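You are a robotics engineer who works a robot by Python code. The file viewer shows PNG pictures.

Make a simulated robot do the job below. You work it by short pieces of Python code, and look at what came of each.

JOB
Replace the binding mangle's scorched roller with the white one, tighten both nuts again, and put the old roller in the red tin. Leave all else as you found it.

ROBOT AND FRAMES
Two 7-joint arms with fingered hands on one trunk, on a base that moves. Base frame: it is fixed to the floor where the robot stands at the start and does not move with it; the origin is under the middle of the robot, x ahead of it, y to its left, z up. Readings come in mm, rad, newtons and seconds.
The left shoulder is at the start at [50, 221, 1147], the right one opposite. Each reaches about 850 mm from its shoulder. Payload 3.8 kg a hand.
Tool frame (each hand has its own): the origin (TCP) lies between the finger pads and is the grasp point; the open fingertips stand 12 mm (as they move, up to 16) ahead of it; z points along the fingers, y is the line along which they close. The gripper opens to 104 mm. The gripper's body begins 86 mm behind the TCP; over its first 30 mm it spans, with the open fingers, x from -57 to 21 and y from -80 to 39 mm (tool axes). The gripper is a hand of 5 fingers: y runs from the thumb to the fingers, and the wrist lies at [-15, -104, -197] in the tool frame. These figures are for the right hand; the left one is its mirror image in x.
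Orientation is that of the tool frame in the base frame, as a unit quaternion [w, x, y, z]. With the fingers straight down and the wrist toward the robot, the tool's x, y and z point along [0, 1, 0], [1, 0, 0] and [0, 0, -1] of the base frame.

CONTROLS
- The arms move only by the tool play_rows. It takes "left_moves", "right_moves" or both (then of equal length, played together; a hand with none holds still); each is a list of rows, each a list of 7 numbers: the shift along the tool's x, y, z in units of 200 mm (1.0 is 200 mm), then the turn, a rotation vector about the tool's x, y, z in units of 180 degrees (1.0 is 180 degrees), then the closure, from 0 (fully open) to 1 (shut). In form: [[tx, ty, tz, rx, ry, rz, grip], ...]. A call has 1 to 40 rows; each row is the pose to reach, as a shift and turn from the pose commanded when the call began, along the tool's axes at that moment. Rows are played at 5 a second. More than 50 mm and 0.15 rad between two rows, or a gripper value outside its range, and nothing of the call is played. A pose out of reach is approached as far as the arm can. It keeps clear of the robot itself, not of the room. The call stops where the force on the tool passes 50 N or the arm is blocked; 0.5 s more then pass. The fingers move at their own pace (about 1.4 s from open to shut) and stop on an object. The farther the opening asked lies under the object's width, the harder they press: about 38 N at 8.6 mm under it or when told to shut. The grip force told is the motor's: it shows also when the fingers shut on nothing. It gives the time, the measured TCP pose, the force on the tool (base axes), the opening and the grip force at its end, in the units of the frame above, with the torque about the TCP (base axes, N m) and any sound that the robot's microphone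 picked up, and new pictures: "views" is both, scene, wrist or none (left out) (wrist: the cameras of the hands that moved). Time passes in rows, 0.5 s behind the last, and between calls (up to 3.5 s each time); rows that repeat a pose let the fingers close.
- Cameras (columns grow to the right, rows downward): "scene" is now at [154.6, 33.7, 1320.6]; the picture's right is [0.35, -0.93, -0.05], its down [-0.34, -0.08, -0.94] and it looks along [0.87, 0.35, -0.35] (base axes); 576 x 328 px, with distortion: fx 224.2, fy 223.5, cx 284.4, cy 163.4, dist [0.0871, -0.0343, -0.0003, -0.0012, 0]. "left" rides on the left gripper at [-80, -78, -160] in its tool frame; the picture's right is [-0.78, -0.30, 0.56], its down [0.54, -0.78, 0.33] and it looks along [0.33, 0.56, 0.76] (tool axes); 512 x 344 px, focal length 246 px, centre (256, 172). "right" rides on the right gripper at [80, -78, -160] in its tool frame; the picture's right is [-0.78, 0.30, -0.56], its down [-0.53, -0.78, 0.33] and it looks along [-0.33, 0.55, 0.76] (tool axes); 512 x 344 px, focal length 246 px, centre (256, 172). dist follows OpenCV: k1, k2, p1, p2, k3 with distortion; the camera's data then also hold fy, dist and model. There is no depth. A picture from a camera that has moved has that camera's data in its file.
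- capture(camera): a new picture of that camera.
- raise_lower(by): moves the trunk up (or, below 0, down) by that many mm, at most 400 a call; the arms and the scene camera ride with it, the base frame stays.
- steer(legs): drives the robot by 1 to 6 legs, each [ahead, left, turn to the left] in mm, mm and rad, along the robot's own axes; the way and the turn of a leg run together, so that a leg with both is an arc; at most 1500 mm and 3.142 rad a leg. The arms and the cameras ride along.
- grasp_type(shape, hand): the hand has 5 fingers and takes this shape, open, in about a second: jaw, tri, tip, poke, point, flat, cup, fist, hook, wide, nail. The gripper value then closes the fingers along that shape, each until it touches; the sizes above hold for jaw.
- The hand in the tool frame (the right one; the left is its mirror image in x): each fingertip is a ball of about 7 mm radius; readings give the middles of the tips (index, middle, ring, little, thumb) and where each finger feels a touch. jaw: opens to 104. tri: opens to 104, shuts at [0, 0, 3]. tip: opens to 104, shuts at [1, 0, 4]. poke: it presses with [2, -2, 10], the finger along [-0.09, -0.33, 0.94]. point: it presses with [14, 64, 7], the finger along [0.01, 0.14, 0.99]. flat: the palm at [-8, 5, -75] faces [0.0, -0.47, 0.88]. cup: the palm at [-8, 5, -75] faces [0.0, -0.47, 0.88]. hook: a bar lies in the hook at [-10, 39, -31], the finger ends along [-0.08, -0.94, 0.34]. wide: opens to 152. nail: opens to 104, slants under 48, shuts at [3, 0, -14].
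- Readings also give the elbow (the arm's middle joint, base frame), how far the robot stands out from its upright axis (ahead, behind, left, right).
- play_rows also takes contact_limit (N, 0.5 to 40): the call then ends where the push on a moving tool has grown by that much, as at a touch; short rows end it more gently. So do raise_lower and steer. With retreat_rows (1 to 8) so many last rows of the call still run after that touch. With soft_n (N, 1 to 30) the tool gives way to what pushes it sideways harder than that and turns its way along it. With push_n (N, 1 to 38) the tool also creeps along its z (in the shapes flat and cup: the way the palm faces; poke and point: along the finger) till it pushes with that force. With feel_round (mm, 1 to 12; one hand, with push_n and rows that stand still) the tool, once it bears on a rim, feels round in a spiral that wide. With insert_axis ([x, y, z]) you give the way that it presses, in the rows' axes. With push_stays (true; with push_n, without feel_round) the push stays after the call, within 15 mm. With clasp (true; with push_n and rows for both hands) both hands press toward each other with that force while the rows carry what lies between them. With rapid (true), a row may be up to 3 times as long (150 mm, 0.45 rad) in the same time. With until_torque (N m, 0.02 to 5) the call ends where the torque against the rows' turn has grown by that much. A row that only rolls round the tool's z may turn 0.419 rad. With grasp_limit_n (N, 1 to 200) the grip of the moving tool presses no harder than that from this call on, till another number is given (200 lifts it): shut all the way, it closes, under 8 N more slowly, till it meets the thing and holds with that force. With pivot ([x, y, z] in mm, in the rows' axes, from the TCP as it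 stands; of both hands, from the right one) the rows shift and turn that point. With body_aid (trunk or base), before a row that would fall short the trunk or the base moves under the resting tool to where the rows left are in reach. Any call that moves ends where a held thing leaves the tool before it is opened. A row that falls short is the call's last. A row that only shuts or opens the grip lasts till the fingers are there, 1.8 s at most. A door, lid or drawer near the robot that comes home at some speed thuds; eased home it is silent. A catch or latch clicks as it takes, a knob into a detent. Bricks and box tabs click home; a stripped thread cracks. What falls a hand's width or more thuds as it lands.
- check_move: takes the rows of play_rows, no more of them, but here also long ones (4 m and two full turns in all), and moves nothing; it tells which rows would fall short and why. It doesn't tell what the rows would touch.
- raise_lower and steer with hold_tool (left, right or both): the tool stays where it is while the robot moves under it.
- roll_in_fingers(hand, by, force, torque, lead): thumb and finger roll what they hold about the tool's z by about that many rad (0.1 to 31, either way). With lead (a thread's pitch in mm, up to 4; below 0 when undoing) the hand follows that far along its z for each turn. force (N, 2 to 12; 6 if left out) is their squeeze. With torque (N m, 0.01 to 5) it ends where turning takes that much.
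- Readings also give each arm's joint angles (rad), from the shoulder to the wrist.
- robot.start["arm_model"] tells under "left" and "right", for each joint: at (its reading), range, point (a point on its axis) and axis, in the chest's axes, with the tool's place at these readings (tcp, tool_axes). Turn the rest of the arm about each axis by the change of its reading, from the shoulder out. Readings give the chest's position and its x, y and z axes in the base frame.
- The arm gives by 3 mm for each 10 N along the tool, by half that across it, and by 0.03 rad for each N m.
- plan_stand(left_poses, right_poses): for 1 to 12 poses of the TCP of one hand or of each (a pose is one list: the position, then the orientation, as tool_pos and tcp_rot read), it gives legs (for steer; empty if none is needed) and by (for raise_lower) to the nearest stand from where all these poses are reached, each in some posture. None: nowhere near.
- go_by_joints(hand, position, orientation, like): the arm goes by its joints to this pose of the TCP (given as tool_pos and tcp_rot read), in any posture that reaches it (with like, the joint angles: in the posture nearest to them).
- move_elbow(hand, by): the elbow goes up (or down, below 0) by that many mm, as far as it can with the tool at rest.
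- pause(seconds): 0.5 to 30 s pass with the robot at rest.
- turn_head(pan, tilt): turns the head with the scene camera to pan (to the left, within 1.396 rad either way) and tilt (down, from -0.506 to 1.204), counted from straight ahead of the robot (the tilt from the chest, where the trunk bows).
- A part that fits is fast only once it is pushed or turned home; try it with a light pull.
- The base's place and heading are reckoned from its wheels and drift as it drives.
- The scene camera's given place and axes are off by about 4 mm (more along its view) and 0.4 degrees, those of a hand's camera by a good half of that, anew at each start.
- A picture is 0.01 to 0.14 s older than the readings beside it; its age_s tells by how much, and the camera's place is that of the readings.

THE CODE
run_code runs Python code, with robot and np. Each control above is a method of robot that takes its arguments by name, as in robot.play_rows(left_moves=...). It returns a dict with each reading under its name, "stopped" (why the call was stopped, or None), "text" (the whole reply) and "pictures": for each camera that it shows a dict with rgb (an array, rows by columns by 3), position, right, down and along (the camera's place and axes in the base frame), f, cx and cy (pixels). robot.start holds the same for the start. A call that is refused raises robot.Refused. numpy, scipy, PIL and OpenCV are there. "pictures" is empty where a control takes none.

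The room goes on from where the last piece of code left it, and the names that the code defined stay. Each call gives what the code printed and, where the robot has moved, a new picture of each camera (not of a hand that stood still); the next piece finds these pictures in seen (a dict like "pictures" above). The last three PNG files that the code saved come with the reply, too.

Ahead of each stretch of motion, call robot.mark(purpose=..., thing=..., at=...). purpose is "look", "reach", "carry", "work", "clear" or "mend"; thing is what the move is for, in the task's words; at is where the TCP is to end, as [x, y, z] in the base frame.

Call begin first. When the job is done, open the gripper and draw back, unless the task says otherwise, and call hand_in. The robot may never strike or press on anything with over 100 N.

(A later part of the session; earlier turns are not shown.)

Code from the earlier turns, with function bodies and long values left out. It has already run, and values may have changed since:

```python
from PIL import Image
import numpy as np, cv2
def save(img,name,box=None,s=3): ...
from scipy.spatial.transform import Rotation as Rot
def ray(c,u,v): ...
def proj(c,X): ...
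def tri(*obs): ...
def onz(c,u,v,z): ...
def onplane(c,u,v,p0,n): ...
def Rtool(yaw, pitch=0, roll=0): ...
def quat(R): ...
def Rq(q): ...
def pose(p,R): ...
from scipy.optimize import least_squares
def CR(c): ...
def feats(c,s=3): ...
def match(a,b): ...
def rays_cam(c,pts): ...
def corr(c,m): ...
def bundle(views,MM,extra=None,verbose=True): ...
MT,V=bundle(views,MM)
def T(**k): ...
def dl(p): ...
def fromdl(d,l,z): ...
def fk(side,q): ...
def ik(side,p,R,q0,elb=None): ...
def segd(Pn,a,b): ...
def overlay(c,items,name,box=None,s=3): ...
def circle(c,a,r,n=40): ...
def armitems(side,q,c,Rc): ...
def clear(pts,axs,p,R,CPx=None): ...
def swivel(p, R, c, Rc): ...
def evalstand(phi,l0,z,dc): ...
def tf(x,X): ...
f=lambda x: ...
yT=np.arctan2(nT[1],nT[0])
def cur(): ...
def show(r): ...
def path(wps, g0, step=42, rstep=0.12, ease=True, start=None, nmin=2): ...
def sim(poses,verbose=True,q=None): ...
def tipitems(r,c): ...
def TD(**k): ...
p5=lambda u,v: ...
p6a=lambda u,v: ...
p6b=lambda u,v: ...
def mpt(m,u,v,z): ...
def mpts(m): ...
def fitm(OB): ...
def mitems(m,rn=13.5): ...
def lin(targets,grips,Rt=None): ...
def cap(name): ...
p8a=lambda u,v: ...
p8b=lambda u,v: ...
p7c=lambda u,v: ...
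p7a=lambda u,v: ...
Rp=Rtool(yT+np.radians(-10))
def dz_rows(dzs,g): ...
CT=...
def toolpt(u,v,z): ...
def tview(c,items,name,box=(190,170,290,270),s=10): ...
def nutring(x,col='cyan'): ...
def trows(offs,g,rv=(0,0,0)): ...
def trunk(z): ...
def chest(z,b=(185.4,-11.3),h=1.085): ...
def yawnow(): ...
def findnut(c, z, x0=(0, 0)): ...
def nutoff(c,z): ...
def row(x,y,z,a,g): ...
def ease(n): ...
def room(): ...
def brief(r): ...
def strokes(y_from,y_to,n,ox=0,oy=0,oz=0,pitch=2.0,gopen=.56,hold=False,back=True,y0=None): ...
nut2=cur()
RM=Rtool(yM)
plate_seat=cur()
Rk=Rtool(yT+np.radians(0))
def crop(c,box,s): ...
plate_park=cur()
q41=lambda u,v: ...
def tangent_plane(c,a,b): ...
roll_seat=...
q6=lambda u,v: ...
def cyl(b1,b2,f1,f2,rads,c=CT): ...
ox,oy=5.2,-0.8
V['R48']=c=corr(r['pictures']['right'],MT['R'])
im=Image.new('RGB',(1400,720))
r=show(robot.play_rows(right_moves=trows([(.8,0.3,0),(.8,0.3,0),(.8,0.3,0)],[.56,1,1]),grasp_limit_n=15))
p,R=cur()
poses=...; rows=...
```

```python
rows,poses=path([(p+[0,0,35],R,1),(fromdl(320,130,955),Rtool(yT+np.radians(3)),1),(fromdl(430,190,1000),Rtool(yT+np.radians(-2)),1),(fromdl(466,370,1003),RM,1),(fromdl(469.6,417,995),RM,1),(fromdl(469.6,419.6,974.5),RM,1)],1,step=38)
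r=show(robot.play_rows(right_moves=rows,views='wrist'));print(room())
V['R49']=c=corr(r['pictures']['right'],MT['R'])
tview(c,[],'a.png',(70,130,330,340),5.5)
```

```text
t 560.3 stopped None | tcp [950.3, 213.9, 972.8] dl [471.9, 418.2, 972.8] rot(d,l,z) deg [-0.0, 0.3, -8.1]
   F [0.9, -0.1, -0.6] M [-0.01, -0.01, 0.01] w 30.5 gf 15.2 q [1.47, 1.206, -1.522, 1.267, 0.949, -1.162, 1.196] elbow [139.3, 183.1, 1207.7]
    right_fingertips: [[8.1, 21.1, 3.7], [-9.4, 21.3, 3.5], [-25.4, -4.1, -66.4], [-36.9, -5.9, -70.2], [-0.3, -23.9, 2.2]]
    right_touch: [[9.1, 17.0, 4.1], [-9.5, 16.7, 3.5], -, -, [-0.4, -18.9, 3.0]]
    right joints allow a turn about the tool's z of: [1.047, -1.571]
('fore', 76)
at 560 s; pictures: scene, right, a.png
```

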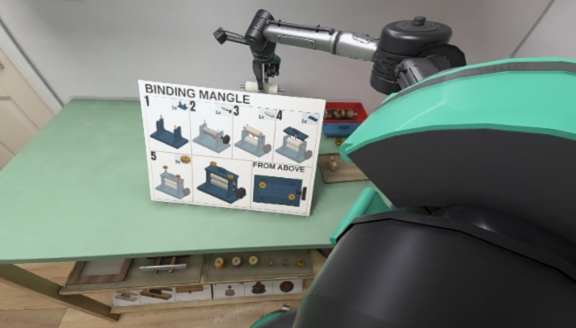

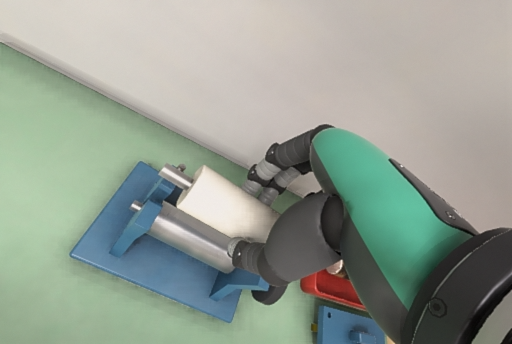

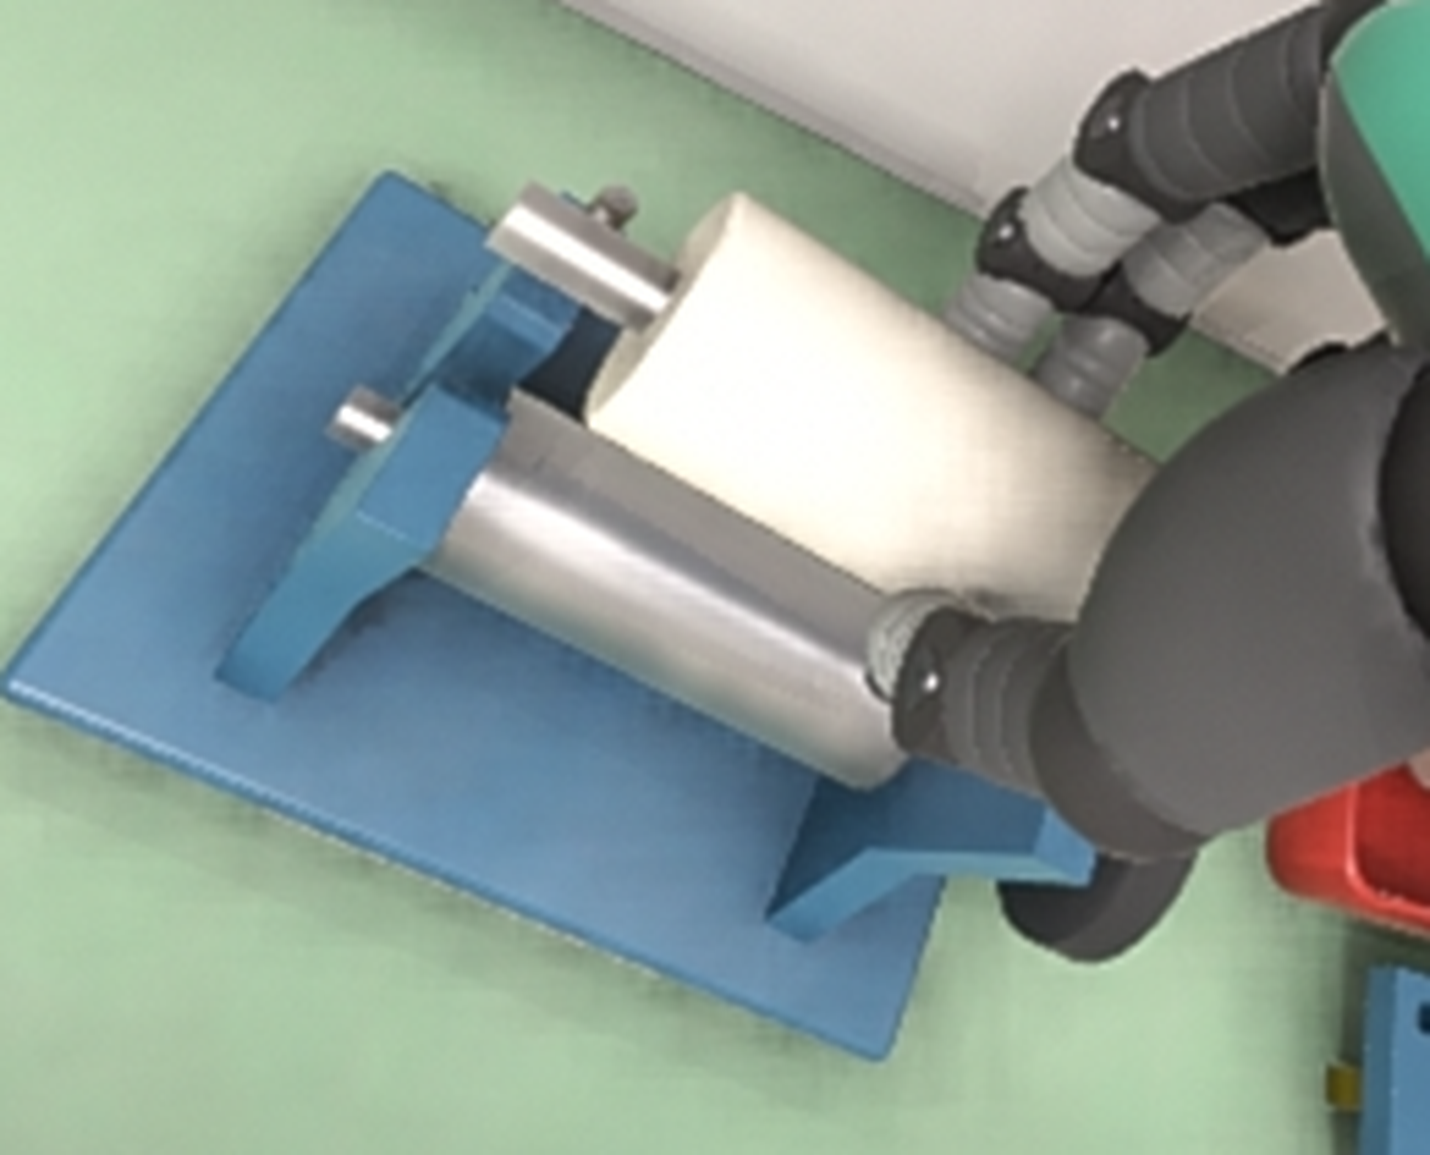

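```python
FP=dict(bBL=toolpt(*q41(391,156),143.9),bFL=toolpt(*q41(6,663),143.9),bFR=toolpt(*q41(880,1040),143.9),footL=toolpt(*q41(221,657),143.9),footR=toolpt(*q41(765,897),143.9),
 cFO=toolpt(*q41(365,488),44.5),sFO=toolpt(*q41(449,368),44.5),stud=toolpt(*q41(620,190),21.4),cBO=toolpt(*q41(566,176),44.5))
def framefit(ob,z0):
    f=lambda x:np.r_[np.concatenate([proj(CT,Rot.from_rotvec(x[3:]).apply(FP[k]-[0,0,44.5])+[0,0,44.5]+x[:3])[0]-np.array(v) for k,v in ob.items()])/.35,x[3:5]/.004,(x[2]-z0)/1.2]
    s=least_squares(f,[0,0,z0,0,0,0],x_scale=[1,1,1,.01,.01,.01]);x=s.x
    print('shift',x[:3].round(1),'rot deg',np.degrees(x[3:]).round(2),'rms px',np.sqrt(np.mean((s.fun[:-3]*.35)**2)).round(2));return x
x49=framefit(dict(bBL=q41(388,168),bFL=q41(-1,689),bFR=q41(885,1064),footL=q41(216,677),footR=q41(766,917),cFO=q41(357,513),sFO=q41(440,388),stud=q41(617,203)),-1.7)
x43=framefit(dict(bBL=q6(277,152),footL=q6(65,799),footR=q6(774,1127),cFO=q6(308,533),sFO=q6(415,357),stud=q6(682,88),cBO=q6(568,112)),-66.8)
x44=framefit(dict(bBL=q6(232,240),footL=q6(38,822),footR=q6(672,1119),cFO=q6(215,620),sFO=q6(315,468),stud=q6(542,243),cBO=q6(460,243)),-29.8)
print('white in hand');cyl(q41(742,193),q41(1158,461),q41(588,423),q41(888,593),(18,));print(toolpt(*q41(507,213),4.5),toolpt(*q41(662,310),4.5))
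```

```text
shift [-0.6 -3.6 -2.5] rot deg [ 0.06 -0.3  -0.07] rms px 0.3
shift [ -1.6  -1.  -68.6] rot deg [-0.09 -0.23  0.14] rms px 0.71
shift [ -1.9  -1.6 -31.7] rot deg [-0.37 -0.31  0.49] rms px 0.71
white in hand
 axis [0.999 0.028 0.047]
 level axis yaw (deg, tool) 0.36
 r 18 [-0.1  5.5]
[72.9 -0.6  4.5] [50.3 -1.1  4.5]
at 560 s; pictures: none, as the robot has not moved
```

```python
ox,oy=1.3,-2.5
offs=[(ox*.5,oy*.5,4),(ox,oy,9)]+[(ox,oy,z) for z in (14,19,24,29,33,37,41,45,49,53,57,60,62.5,64,65,66,67,68,69,70,71)]
r=show(robot.play_rows(right_moves=trows(offs,1),contact_limit=4.5,views='wrist'));print(room())
V['R50']=c=corr(r['pictures']['right'],MT['R'])
im=Image.new('RGB',(1440,900));im.paste(crop(V['R43'],(130,110,274,290),5),(0,0));im.paste(crop(c,(130,110,274,290),5),(720,0));im.save('a.png')
```

```text
t 565.7 stopped stopped in row 23 (right hand): the force on the tool changed by as much as was asked; the commanded pose now lies on the row's line, as far along as the tool got | tcp [946.4, 215.4, 905.4] dl [468.5, 420.6, 905.4] rot(d,l,z) deg [-0.0, 0.3, -8.1]
   F [-0.7, 0.5, -0.1] M [0.02, -0.01, -0.02] w 29.7 gf 15.1 q [1.391, 1.155, -1.607, 1.204, 0.93, -1.026, 1.293] elbow [142.3, 196.9, 1193.7]
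    right_fingertips: [[8.7, 21.5, 3.9], [-9.2, 21.5, 4.5], [-25.4, -4.1, -66.4], [-36.9, -5.9, -70.2], [-0.3, -23.9, 2.2]]
    right_touch: [[9.1, 16.2, 4.8], [-8.8, 16.6, 3.7], -, -, [0.7, -19.6, 3.7]]
    right joints allow a turn about the tool's z of: [0.873, -1.396]
    stopped in row 23 (right hand): the force on the tool changed by as much as was asked; the commanded pose now lies on the row's line, as far along as the tool got
('fore', 37)
at 566 s; pictures: scene, right, a.png
```

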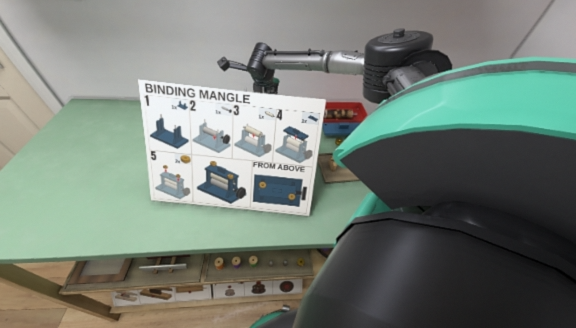

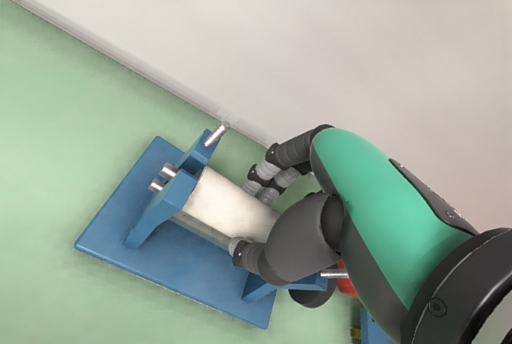

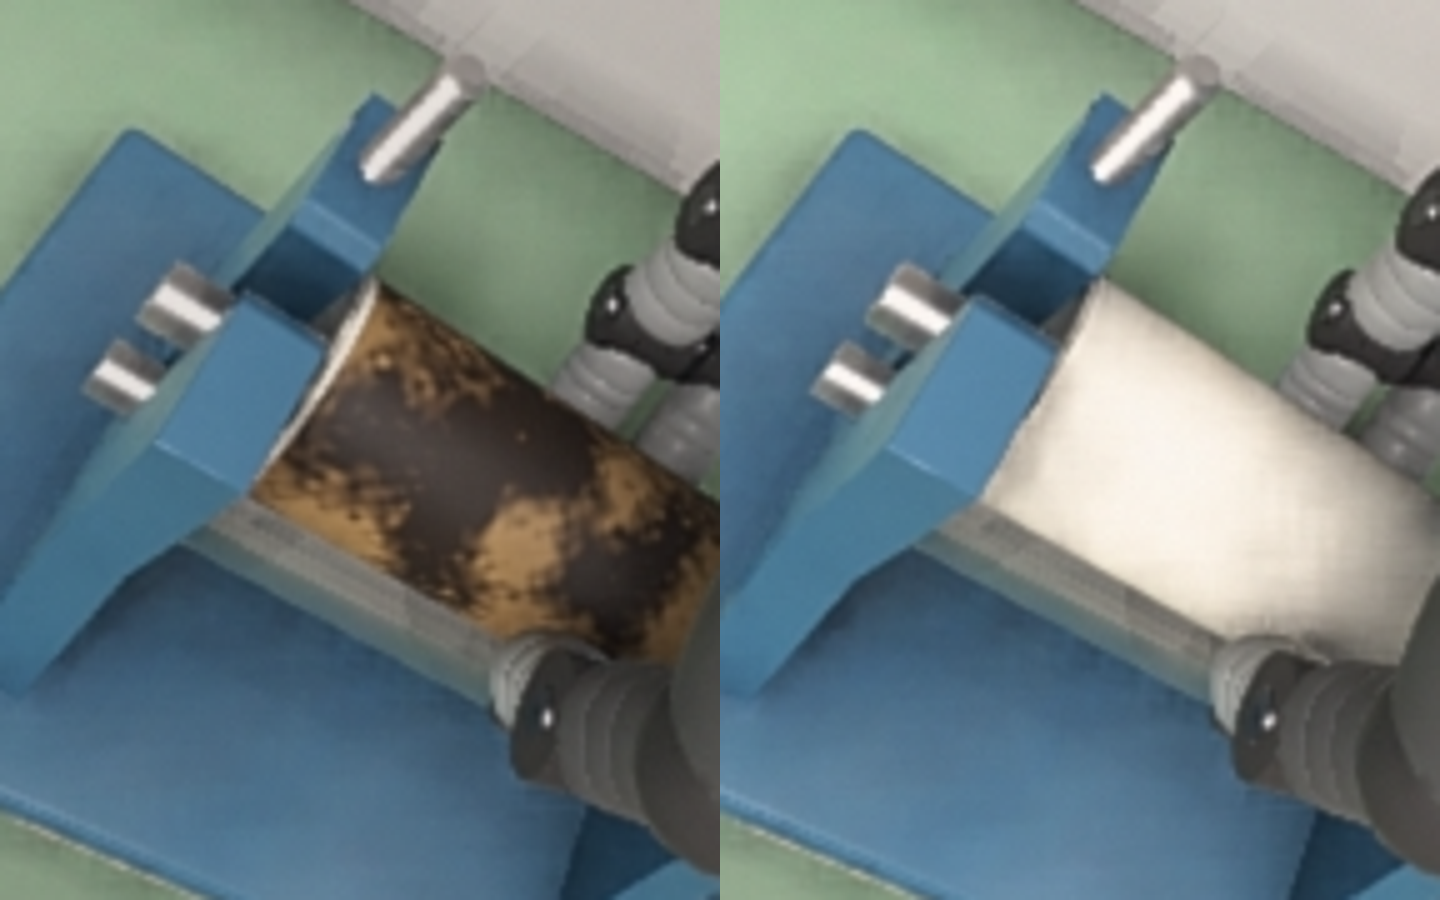

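```python
robot.mark(purpose="clear",thing="white roller",at=(cur()[0]+[0,0,70]).tolist())
r=show(robot.play_rows(right_moves=trows([(0,0,0),(0,0,-4),(0,0,-18),(0,0,-40),(0,0,-60),(0,0,-70)],[.56,.54,.52,.52,.52,.52]),views='wrist'))
V['R51']=c=corr(r['pictures']['right'],MT['R'])
tview(c,[],'a.png',(70,130,330,340),5)
robot.mark(purpose="reach",thing="top plate, by its rib",at=plate_park[0].tolist())
rows,poses=path([(fromdl(462,385,992),RM,.55),(fromdl(440,270,995),Rtool(yT+np.radians(-4)),.6),(fromdl(414,142,940),Rk,.68),(fromdl(411,129.5,890),Rk,.7)],.52,step=42)
r=show(robot.play_rows(right_moves=rows,views='wrist'));print(room())
V['R52']=c=corr(r['pictures']['right'],MT['R'])
tview(c,[],'b.png',(100,110,330,340),5)
```

```text
t 568.1 stopped None | tcp [945.9, 214.7, 974.7] dl [467.8, 420.1, 974.7] rot(d,l,z) deg [-0.0, 0.3, -8.1]
   F [-0.6, 0.3, 0.8] M [0.01, -0.02, -0.03] w 49.1 gf 0.0 q [1.484, 1.211, -1.531, 1.288, 0.949, -1.175, 1.21] elbow [140.5, 180.3, 1210.6]
    right_fingertips: [[8.9, 32.5, 3.4], [-8.0, 32.6, 4.1], [-24.4, -7.0, -55.8], [-36.8, -8.1, -61.8], [-1.1, -33.1, 2.7]]
    right joints allow a turn about the tool's z of: [1.047, -1.571]
t 570.7 stopped None | tcp [964.9, -81.0, 890.4] dl [412.5, 128.9, 890.4] rot(d,l,z) deg [0.1, -0.2, -0.5]
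   F [-0.1, 0.3, 0.2] M [0.0, -0.02, -0.01] w 31.6 gf 0.0 q [1.435, 1.887, -1.868, 1.504, 1.176, -0.546, 0.784] elbow [30.5, 22.6, 1232.4]
    right_fingertips: [[8.8, 21.6, 3.8], [-9.2, 23.2, 4.3], [-25.0, -7.1, -55.9], [-36.0, -7.7, -62.0], [-0.2, -23.0, 2.4]]
    right joints allow a turn about the tool's z of: [2.094, 0.0]
('cam', 95)
at 571 s; pictures: scene, right, a.png, b.png
```

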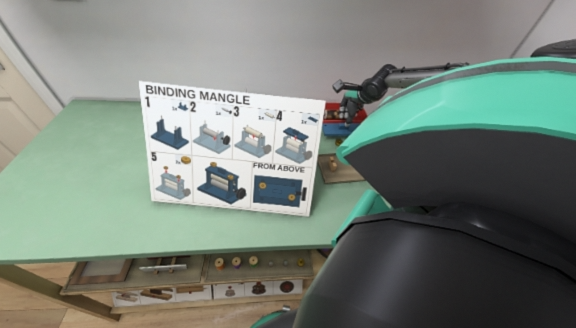

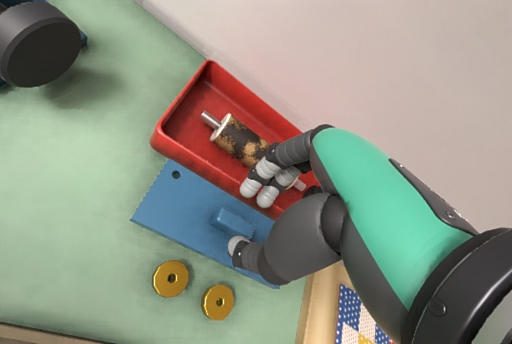

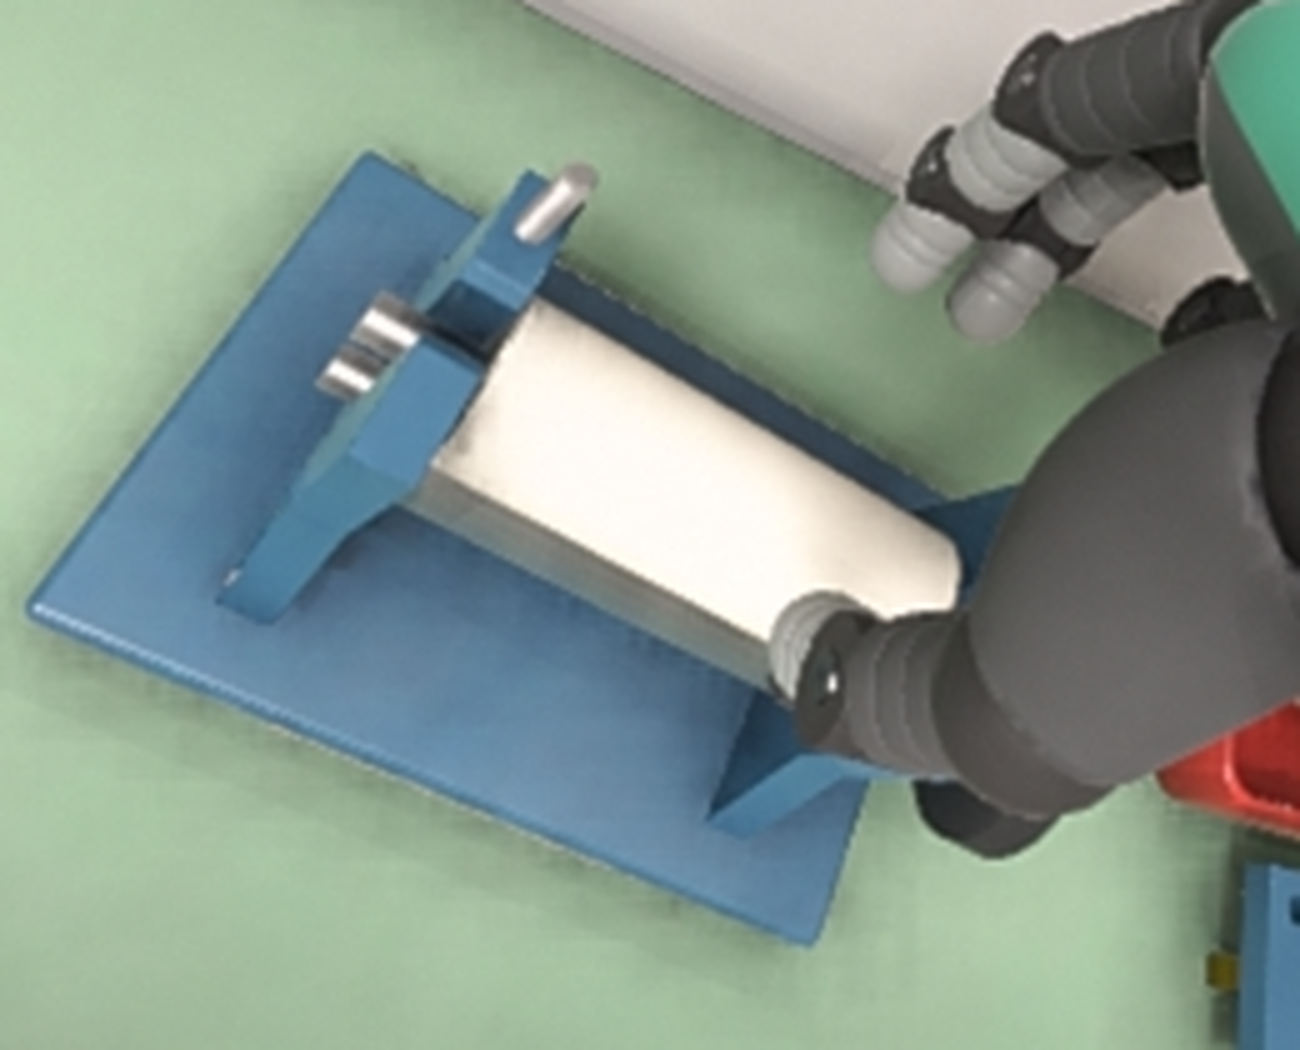

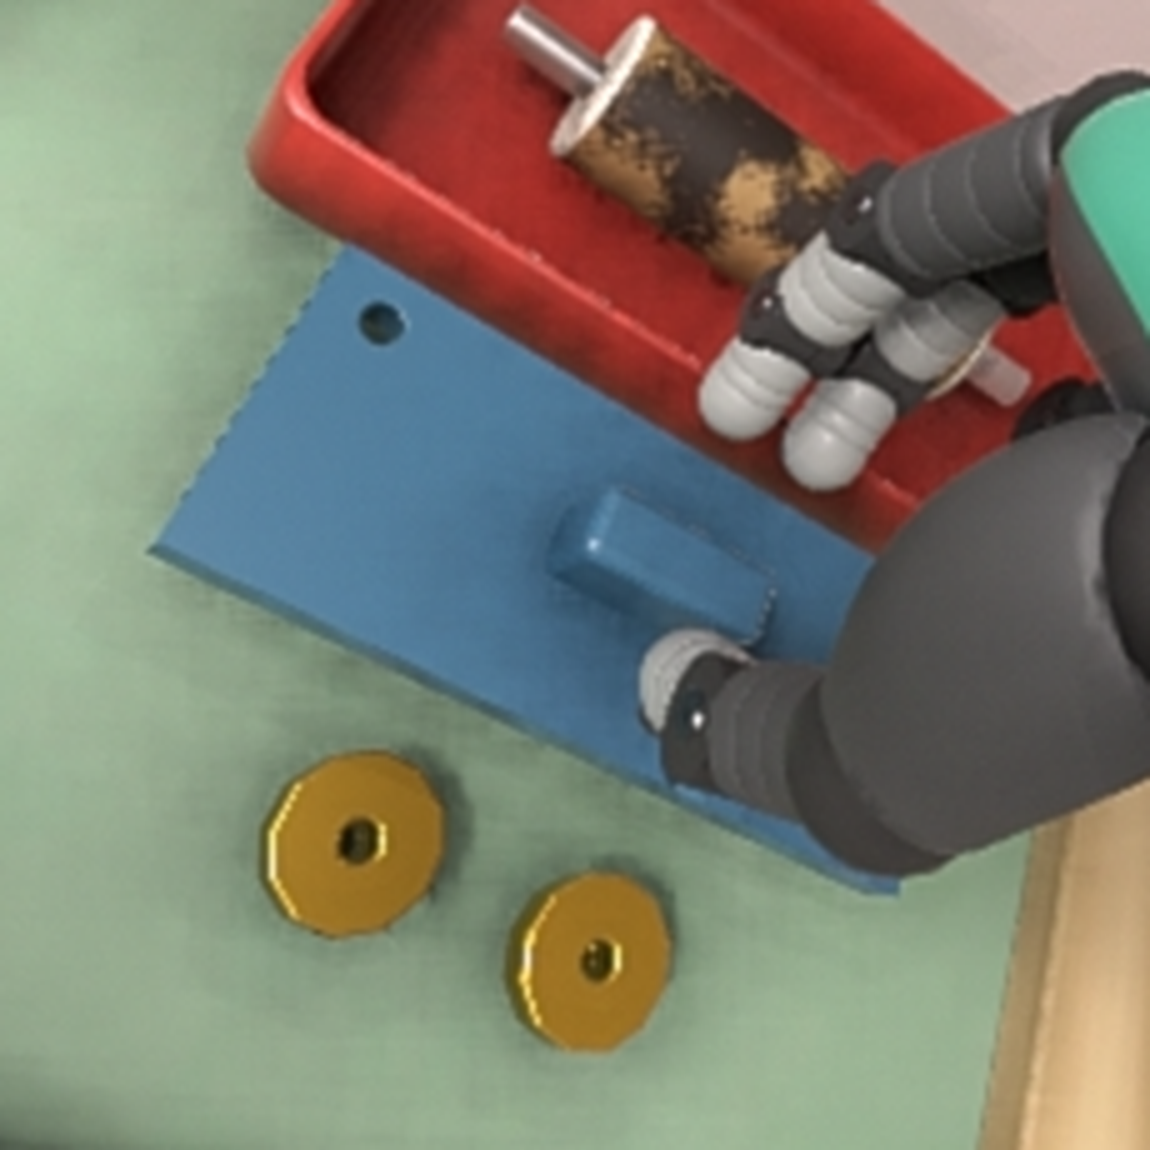

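```python
q5=lambda u,v:(100+u/5,110+v/5)
ref_h=toolpt(187.2,163.4,12.4);ref_fr=toolpt(70+1143/5,110+903/5,12.4);print('in hand',ref_h,ref_fr)
print('R40',toolpt(*q5(395,317),38),toolpt(*q5(908,892),38))
h=toolpt(*q5(383,324),38.5);fr=toolpt(*q5(900,894),38.5);print('now',h,fr)
ox,oy=((h-ref_h)[:2]+(fr-ref_fr)[:2])/2;print(ox,oy)
rows=trows([(ox*.6,oy*.6,5),(ox,oy,14),(ox,oy,21),(ox,oy,24.5),(ox,oy,24.5)],[.72,.74,.76,.78,.78])
r=show(robot.play_rows(right_moves=rows,views='wrist'))
V['R53']=c=corr(r['pictures']['right'],MT['R'])
im=Image.new('RGB',(1400,720));im.paste(crop(V['R38'],(130,130,305,310),4),(0,0));im.paste(crop(c,(130,130,305,310),4),(700,0));im.save('a.png')
```

```text
in hand [59.6 17.6 12.4] [-72.6 -28.7  12.4]
R40 [58.4 19.3 38. ] [-74.6 -26.9  38. ]
now [59.4 17.2 38.5] [-73.3 -27.8  38.5]
-0.45000000000000284 0.24999999999999822
t 572.1 stopped None | tcp [964.4, -80.9, 865.4] dl [412.1, 129.2, 865.4] rot(d,l,z) deg [0.1, -0.2, -0.5]
   F [-0.9, 0.2, -0.5] M [-0.01, 0.0, -0.03] w 23.1 gf 0.0 q [1.414, 1.838, -1.929, 1.464, 1.14, -0.473, 0.857] elbow [37.8, 30.2, 1233.5]
    right_fingertips: [[8.6, 18.8, 5.1], [-9.0, 18.4, 3.9], [-25.0, -7.1, -55.9], [-37.4, -8.0, -62.0], [-0.3, -19.0, 3.7]]
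    right joints allow a turn about the tool's z of: [2.094, 0.0]
at 572 s; pictures: scene, right, a.png
```

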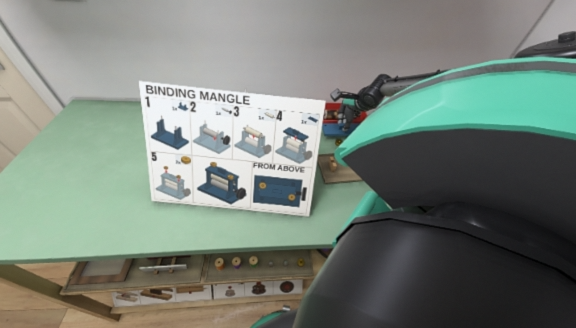

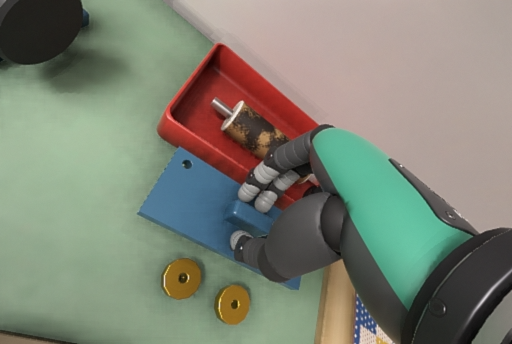

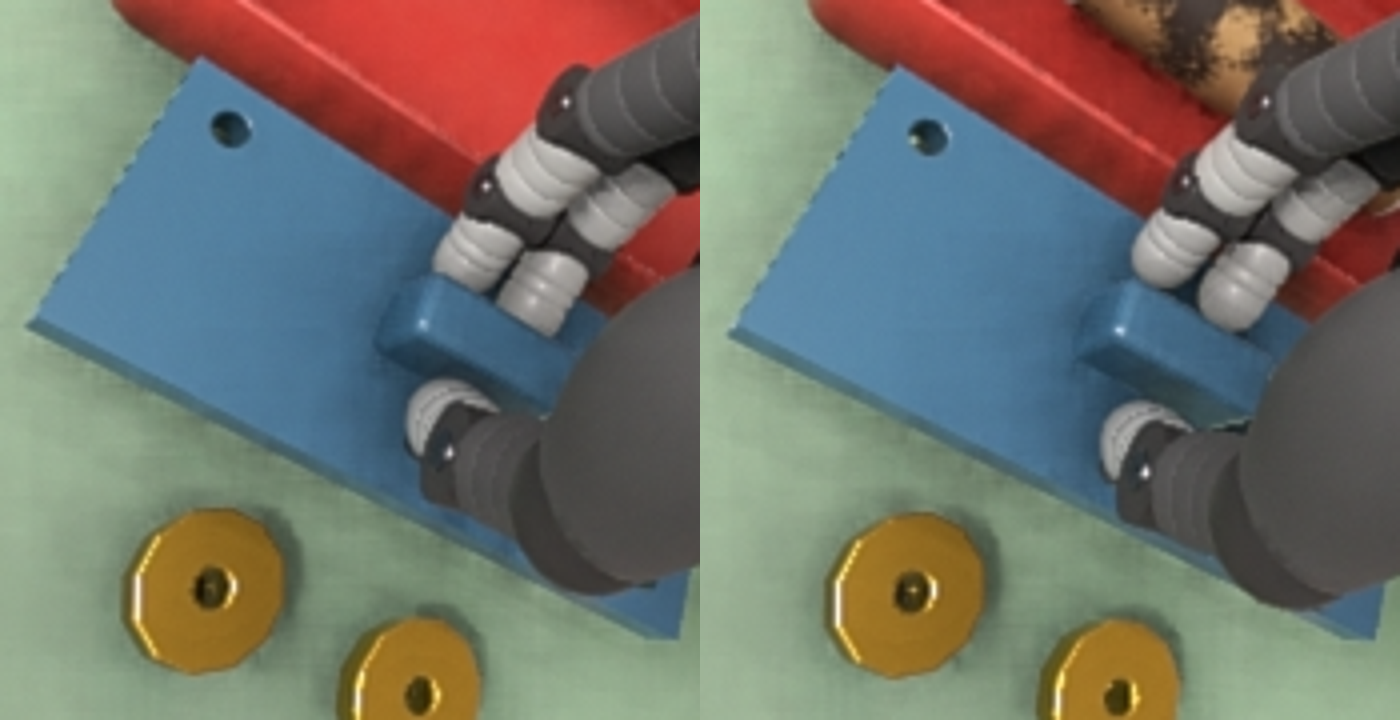

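```python
r=show(robot.play_rows(right_moves=trows([(0,0,0)]*2,1),grasp_limit_n=16))
assert 5<r['right_gripper_width']<16
robot.mark(purpose="carry",thing="top plate, onto its studs",at=plate_seat[0].tolist())
p,R=cur()
rows,poses=path([(p+[0,0,50],R,1),(fromdl(418,150,975),Rk,1),(fromdl(442,270,1018),Rtool(yT+np.radians(-4)),1),(fromdl(468,405,1018),RM,1),(fromdl(469.5,419.6,1005),RM,1),(fromdl(469.5,419.6,987.5),RM,1)],1,step=38)
print(robot.check_move(right_moves=rows)['text'][:30])
r=show(robot.play_rows(right_moves=rows,views='wrist'));print(room())
V['R54']=c=corr(r['pictures']['right'],MT['R'])
tview(c,[],'a.png',(70,130,330,340),5.5)
```

```text
t 573.4 stopped None | tcp [964.6, -81.0, 865.1] dl [412.3, 129.0, 865.1] rot(d,l,z) deg [0.1, -0.2, -0.5]
   F [0.3, -0.3, 0.4] M [0.02, 0.03, 0.03] w 11.6 gf 16.2 q [1.414, 1.838, -1.929, 1.464, 1.14, -0.473, 0.857] elbow [37.8, 30.2, 1233.5]
    right_mean force: [0.2, 0.07, 0.24]
    right_fingertips: [[9.1, 10.4, 4.2], [-8.7, 10.5, 4.8], [-24.6, -7.8, -59.7], [-36.7, -7.5, -64.9], [0.2, -13.5, 1.5]]
    right_touch: [[9.3, 5.8, 4.1], [-8.3, 5.9, 3.5], -, -, [0.6, -7.3, 2.9]]
    right joints allow a turn about the tool's z of: [2.094, 0.0]
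every row is in reach
right fi
t 576.7 stopped None | tcp [948.7, 215.5, 985.9] dl [470.7, 420.1, 985.9] rot(d,l,z) deg [-0.1, -0.1, -7.8]
   F [0.6, 0.6, -2.6] M [0.03, -0.01, -0.01] w 9.8 gf 16.0 q [1.456, 1.215, -1.466, 1.292, 0.935, -1.199, 1.183] elbow [138.1, 181.8, 1212.8]
    right_fingertips: [[9.1, 10.4, 4.2], [-9.2, 9.4, 3.9], [-25.0, -5.6, -65.1], [-36.4, -6.0, -70.4], [0.2, -13.5, 1.5]]
    right_touch: [[9.8, 6.3, 3.8], [-9.1, 5.9, 4.6], -, -, [-0.2, -7.7, 1.5]]
    right joints allow a turn about the tool's z of: [1.047, -1.571]
('fore', 83)
at 577 s; pictures: scene, right, a.png
```

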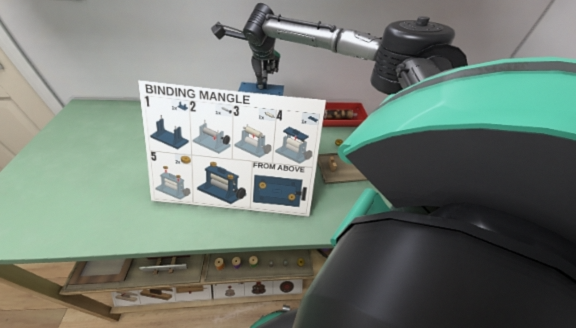

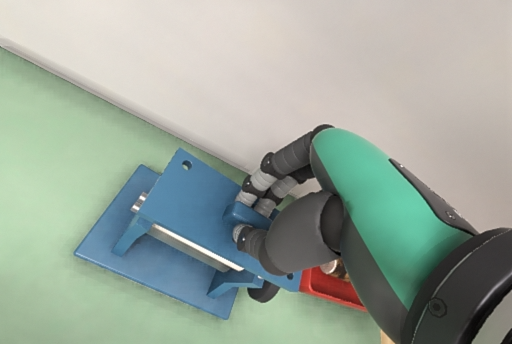

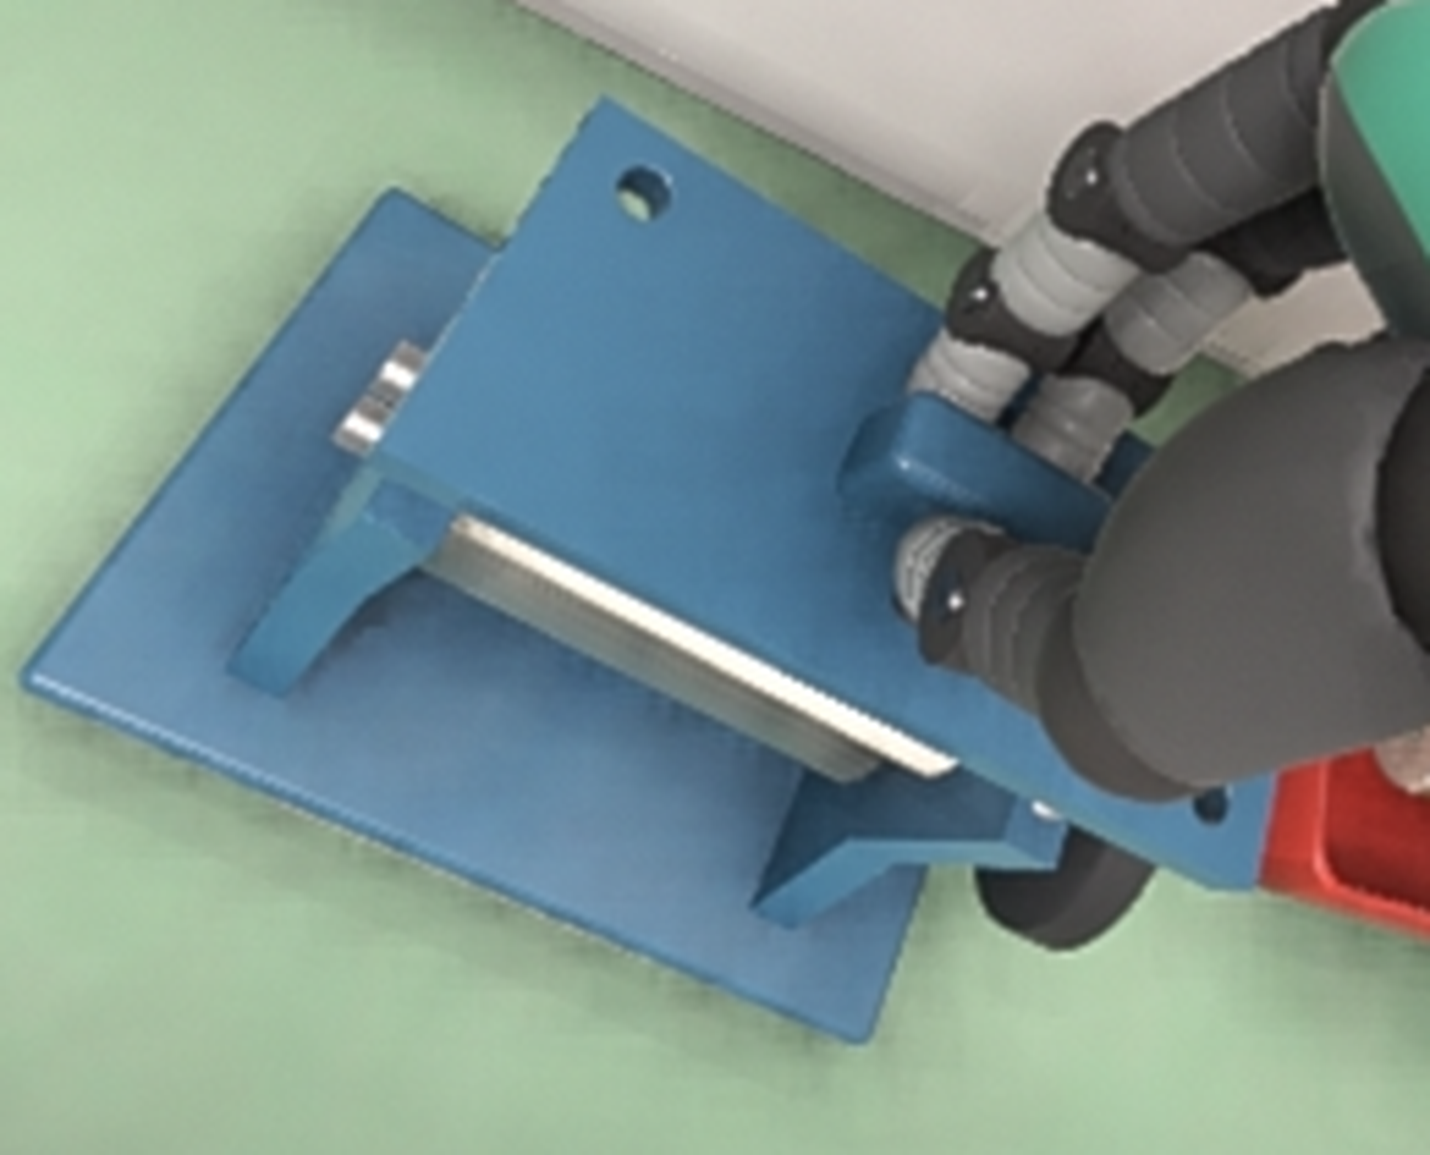

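```python
def track(a,b,uv,w=7,s=5):
    A=cv2.resize(a['rgb'].astype(np.float32),None,fx=8,fy=8,interpolation=cv2.INTER_CUBIC);B=cv2.resize(b['rgb'].astype(np.float32),None,fx=8,fy=8,interpolation=cv2.INTER_CUBIC)
    out=[]
    for u,v in uv:
        U,Vv=int(round(u*8)),int(round(v*8));t=A[Vv-8*w:Vv+8*w,U-8*w:U+8*w];S=B[Vv-8*(w+s):Vv+8*(w+s),U-8*(w+s):U+8*(w+s)]
        m=cv2.matchTemplate(S,t,cv2.TM_CCOEFF_NORMED);j,i=np.unravel_index(m.argmax(),m.shape);out.append((u+i/8-s,v+j/8-s,float(m.max())))
    return np.array(out)
fr35=dict(bBL=q41(384,186),bFL=q41(7,686),bFR=q41(860,1049),footL=q41(215,675),footR=q41(747,908),cFO=q41(351,514))
t=track(V['R35'],V['R54'],list(fr35.values()),w=5);print((t[:,:2]-np.array(list(fr35.values()))).round(2),t[:,2].round(2))
x35=framefit(fr35,12);x54=framefit(dict(zip(fr35,t[:,:2])),11.5)
pl35=[q41(644,181),q41(606,85),q41(1209,797),q41(1255,884),q41(905,452)]
tp=track(V['R35'],V['R54'],pl35,w=4,s=4);print((tp[:,:2]-pl35).round(2),tp[:,2].round(2))
for dz in (0,1.2,2.4):
    print(dz,[(toolpt(*b[:2],z+dz)-toolpt(*a,z))[:2].round(1).tolist() for a,b,z in zip(pl35,tp,(12.4,12.4,12.4,12.4,-5))])
# the seated picture: frame and plate
q34=lambda u,v:(120+u/6,130+v/6)
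x34=framefit(dict(bBL=q34(160,135),footR=q34(592,997),stud=q34(453,148)),-24)
print('holes seated',toolpt(*q34(408,197),12.4),toolpt(*q34(1022,868),12.4),'studs',toolpt(*q34(453,148),-2.7),toolpt(*q34(1098,865),-2.7))
print('holes R35',toolpt(*pl35[0],12.4),toolpt(*pl35[2],12.4))
```

```text
[[ 1.75 -0.12]
 [ 2.   -0.88]
 [ 0.88 -0.38]
 [ 1.75 -0.62]
 [ 1.12 -0.38]
 [ 1.88 -0.88]] [0.99 0.98 0.99 0.97 0.99 0.9 ]
shift [-1.2 -1.7 10.9] rot deg [ 0.29 -0.22  0.09] rms px 0.22
shift [-2.2 -0.8 10.8] rot deg [ 0.27 -0.33  0.3 ] rms px 0.24
[[ 0.    2.  ]
 [-0.25  2.  ]
 [ 0.38  1.62]
 [ 0.75  0.25]
 [-0.25  2.  ]] [0.99 0.97 0.92 0.97 0.96]
0 [[-0.7, -1.5], [-0.7, -1.6], [-0.8, -1.1], [-0.9, 0.1], [-0.4, -1.4]]
1.2 [[-0.9, -0.8], [-0.7, -0.9], [-1.7, -0.7], [-1.9, 0.4], [-0.8, -0.9]]
2.4 [[-1.0, -0.1], [-0.8, -0.2], [-2.7, -0.3], [-3.0, 0.7], [-1.3, -0.3]]
shift [ -1.8  -1.  -24.1] rot deg [ 0.2  -0.1   0.33] rms px 0.13
holes seated [59.3 18.4 12.4] [-60.5 -20.1  12.4] studs [59.3 19.  -2.7] [-60.6 -19.9  -2.7]
holes R35 [59.8 17.9 12.4] [-60.  -20.5  12.4]
at 577 s; pictures: none, as the robot has not moved
```

```python
ox,oy=0.2,1.9
offs=[(ox,oy,z) for z in (3,6,8.5,10.5,12,13.5,15,17,20,23,26,29,31,32.5,33.5,34.5,35.5,36.5,37.5,38.5)]
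r=show(robot.play_rows(right_moves=trows(offs,1,(0,0,np.radians(.2))),contact_limit=6,views='wrist'));print(room())
V['R55']=c=corr(r['pictures']['right'],MT['R'])
tview(c,[],'a.png',(120,130,330,320),6)
```

```text
t 581.5 stopped stopped in row 20 (right hand): the force on the tool changed by as much as was asked; the commanded pose now lies on the row's line, as far along as the tool got | tcp [947.3, 215.6, 952.2] dl [469.4, 420.6, 952.2] rot(d,l,z) deg [-0.1, -0.1, -8.3]
   F [0.2, -0.1, -0.9] M [-0.01, -0.02, 0.01] w 9.2 gf 16.3 q [1.391, 1.189, -1.475, 1.255, 0.915, -1.138, 1.227] elbow [139.1, 187.0, 1201.1]
    right_fingertips: [[7.2, 10.9, 3.8], [-9.2, 9.4, 3.9], [-25.0, -5.6, -65.1], [-36.4, -6.0, -70.4], [0.2, -13.5, 1.5]]
    right_touch: [[8.1, 6.3, 3.9], [-9.3, 5.8, 3.6], -, -, [0.9, -8.0, 2.3]]
    right joints allow a turn about the tool's z of: [1.047, -1.571]
    stopped in row 20 (right hand): the force on the tool changed by as much as was asked; the commanded pose now lies on the row's line, as far along as the tool got
('fore', 62)
at 581 s; pictures: scene, right, a.png
```

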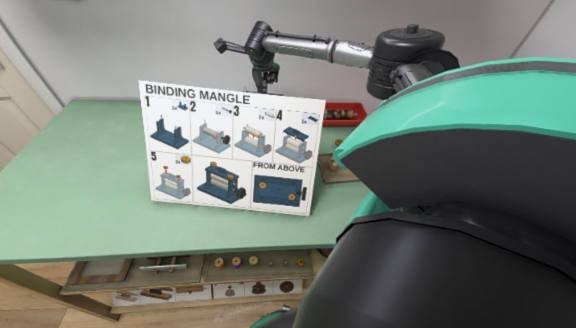

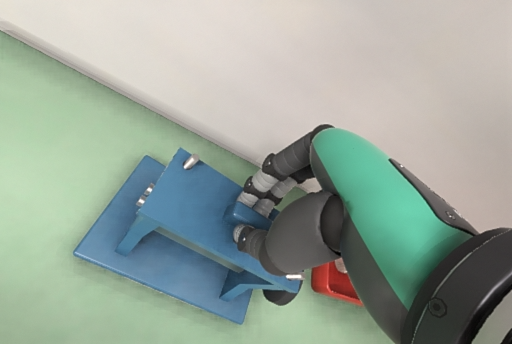

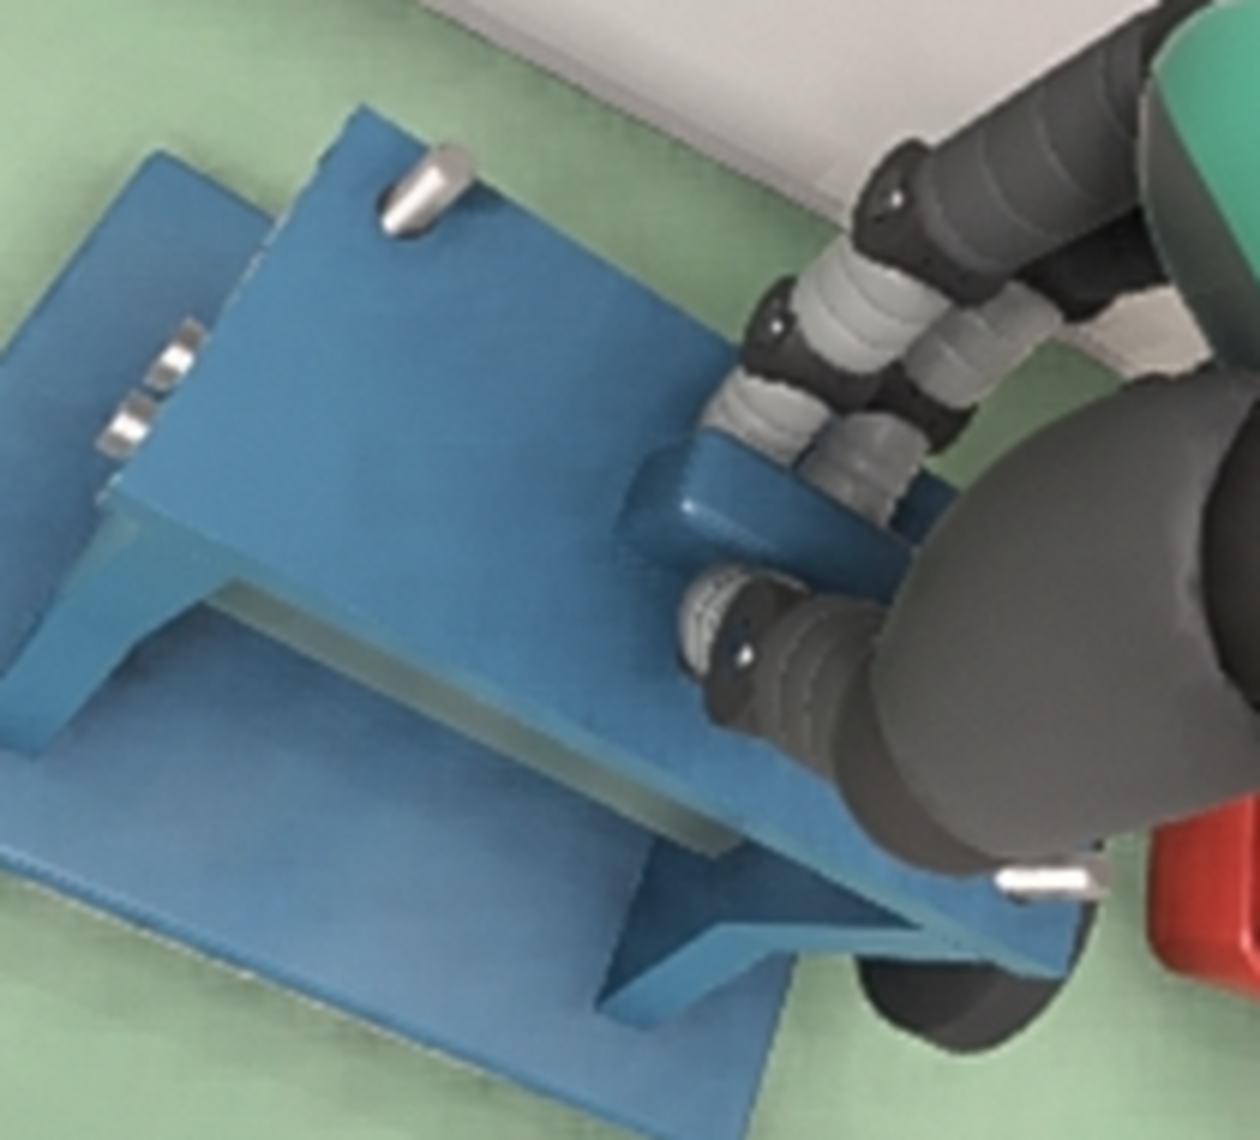

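```python
robot.mark(purpose="clear",thing="top plate",at=(cur()[0]+[0,0,40]).tolist())
r=show(robot.play_rows(right_moves=trows([(0,0,0),(0,0,-3),(0,0,-14),(0,0,-30),(0,0,-40)],[.78,.74,.66,.5,.35]),views='wrist'))
V['R56']=c=corr(r['pictures']['right'],MT['R'])
robot.mark(purpose="reach",thing="nut for the far stud",at=nut2[0].tolist())
r=show(robot.grasp_type(shape='tip',hand='right'))
rows,poses=path([(fromdl(425,275,998),Rtool(yT+np.radians(-9)),.3),(fromdl(372,160,925),Rp,.5),(fromdl(360,148.5,858),Rp,.58)],.1,step=42)
r=show(robot.play_rows(right_moves=rows,views='wrist'));print(room())
V['R57']=c=corr(r['pictures']['right'],MT['R'])
x=findnut(c,cur()[0][2]-834);print(x,nutoff(c,cur()[0][2]-834))
tview(c,nutring(x),'a.png')
tview(V['R56'],[],'b.png',(70,130,330,340),5)
```

```text
t 583.8 stopped None | tcp [946.8, 214.4, 991.0] dl [468.6, 419.5, 991.0] rot(d,l,z) deg [-0.1, -0.1, -8.3]
   F [-0.1, 0.0, 0.0] M [0.04, -0.03, 0.01] w 63.8 gf 0.0 q [1.44, 1.213, -1.433, 1.292, 0.927, -1.218, 1.18] elbow [138.4, 181.7, 1209.4]
    right_fingertips: [[8.3, 40.0, 4.5], [-8.2, 39.8, 3.9], [-25.2, -6.5, -56.1], [-36.0, -8.0, -62.4], [0.1, -41.5, 2.8]]
    right joints allow a turn about the tool's z of: [1.047, -1.571]
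t 584.7 stopped None | tcp [947.1, 214.7, 991.2] dl [469.0, 419.8, 991.2] rot(d,l,z) deg [-0.1, -0.1, -8.3]
   F [0.1, -0.8, 0.3] M [-0.02, 0.0, 0.0] w 97.9 gf 0.1 q [1.44, 1.213, -1.433, 1.29, 0.927, -1.22, 1.178] elbow [138.4, 181.7, 1209.4]
    right_fingertips: [[1.1, 56.8, 2.8], [-9.4, -4.2, -43.3], [-25.2, -6.5, -56.1], [-36.0, -8.0, -62.4], [-0.1, -59.0, 2.2]]
t 587.5 stopped None | tcp [908.5, -74.5, 855.9] dl [359.5, 149.3, 855.9] rot(d,l,z) deg [-0.0, 0.4, -10.0]
   F [-1.2, 0.5, 0.1] M [0.0, -0.02, -0.04] w 40.6 gf 0.0 q [1.306, 1.908, -1.876, 1.726, 0.782, -0.637, 1.391] elbow [23.5, 19.2, 1245.0]
    right_fingertips: [[-0.2, 23.2, 3.4], [-9.4, -3.9, -49.6], [-25.2, -6.5, -56.1], [-36.0, -8.0, -62.4], [-0.3, -26.9, 2.1]]
    right joints allow a turn about the tool's z of: [2.618, -0.349]
('cam', 43)
[-1.2 -1.6 21.9] [-0.4  -2.05]
at 587 s; pictures: scene, right, a.png, b.png
```

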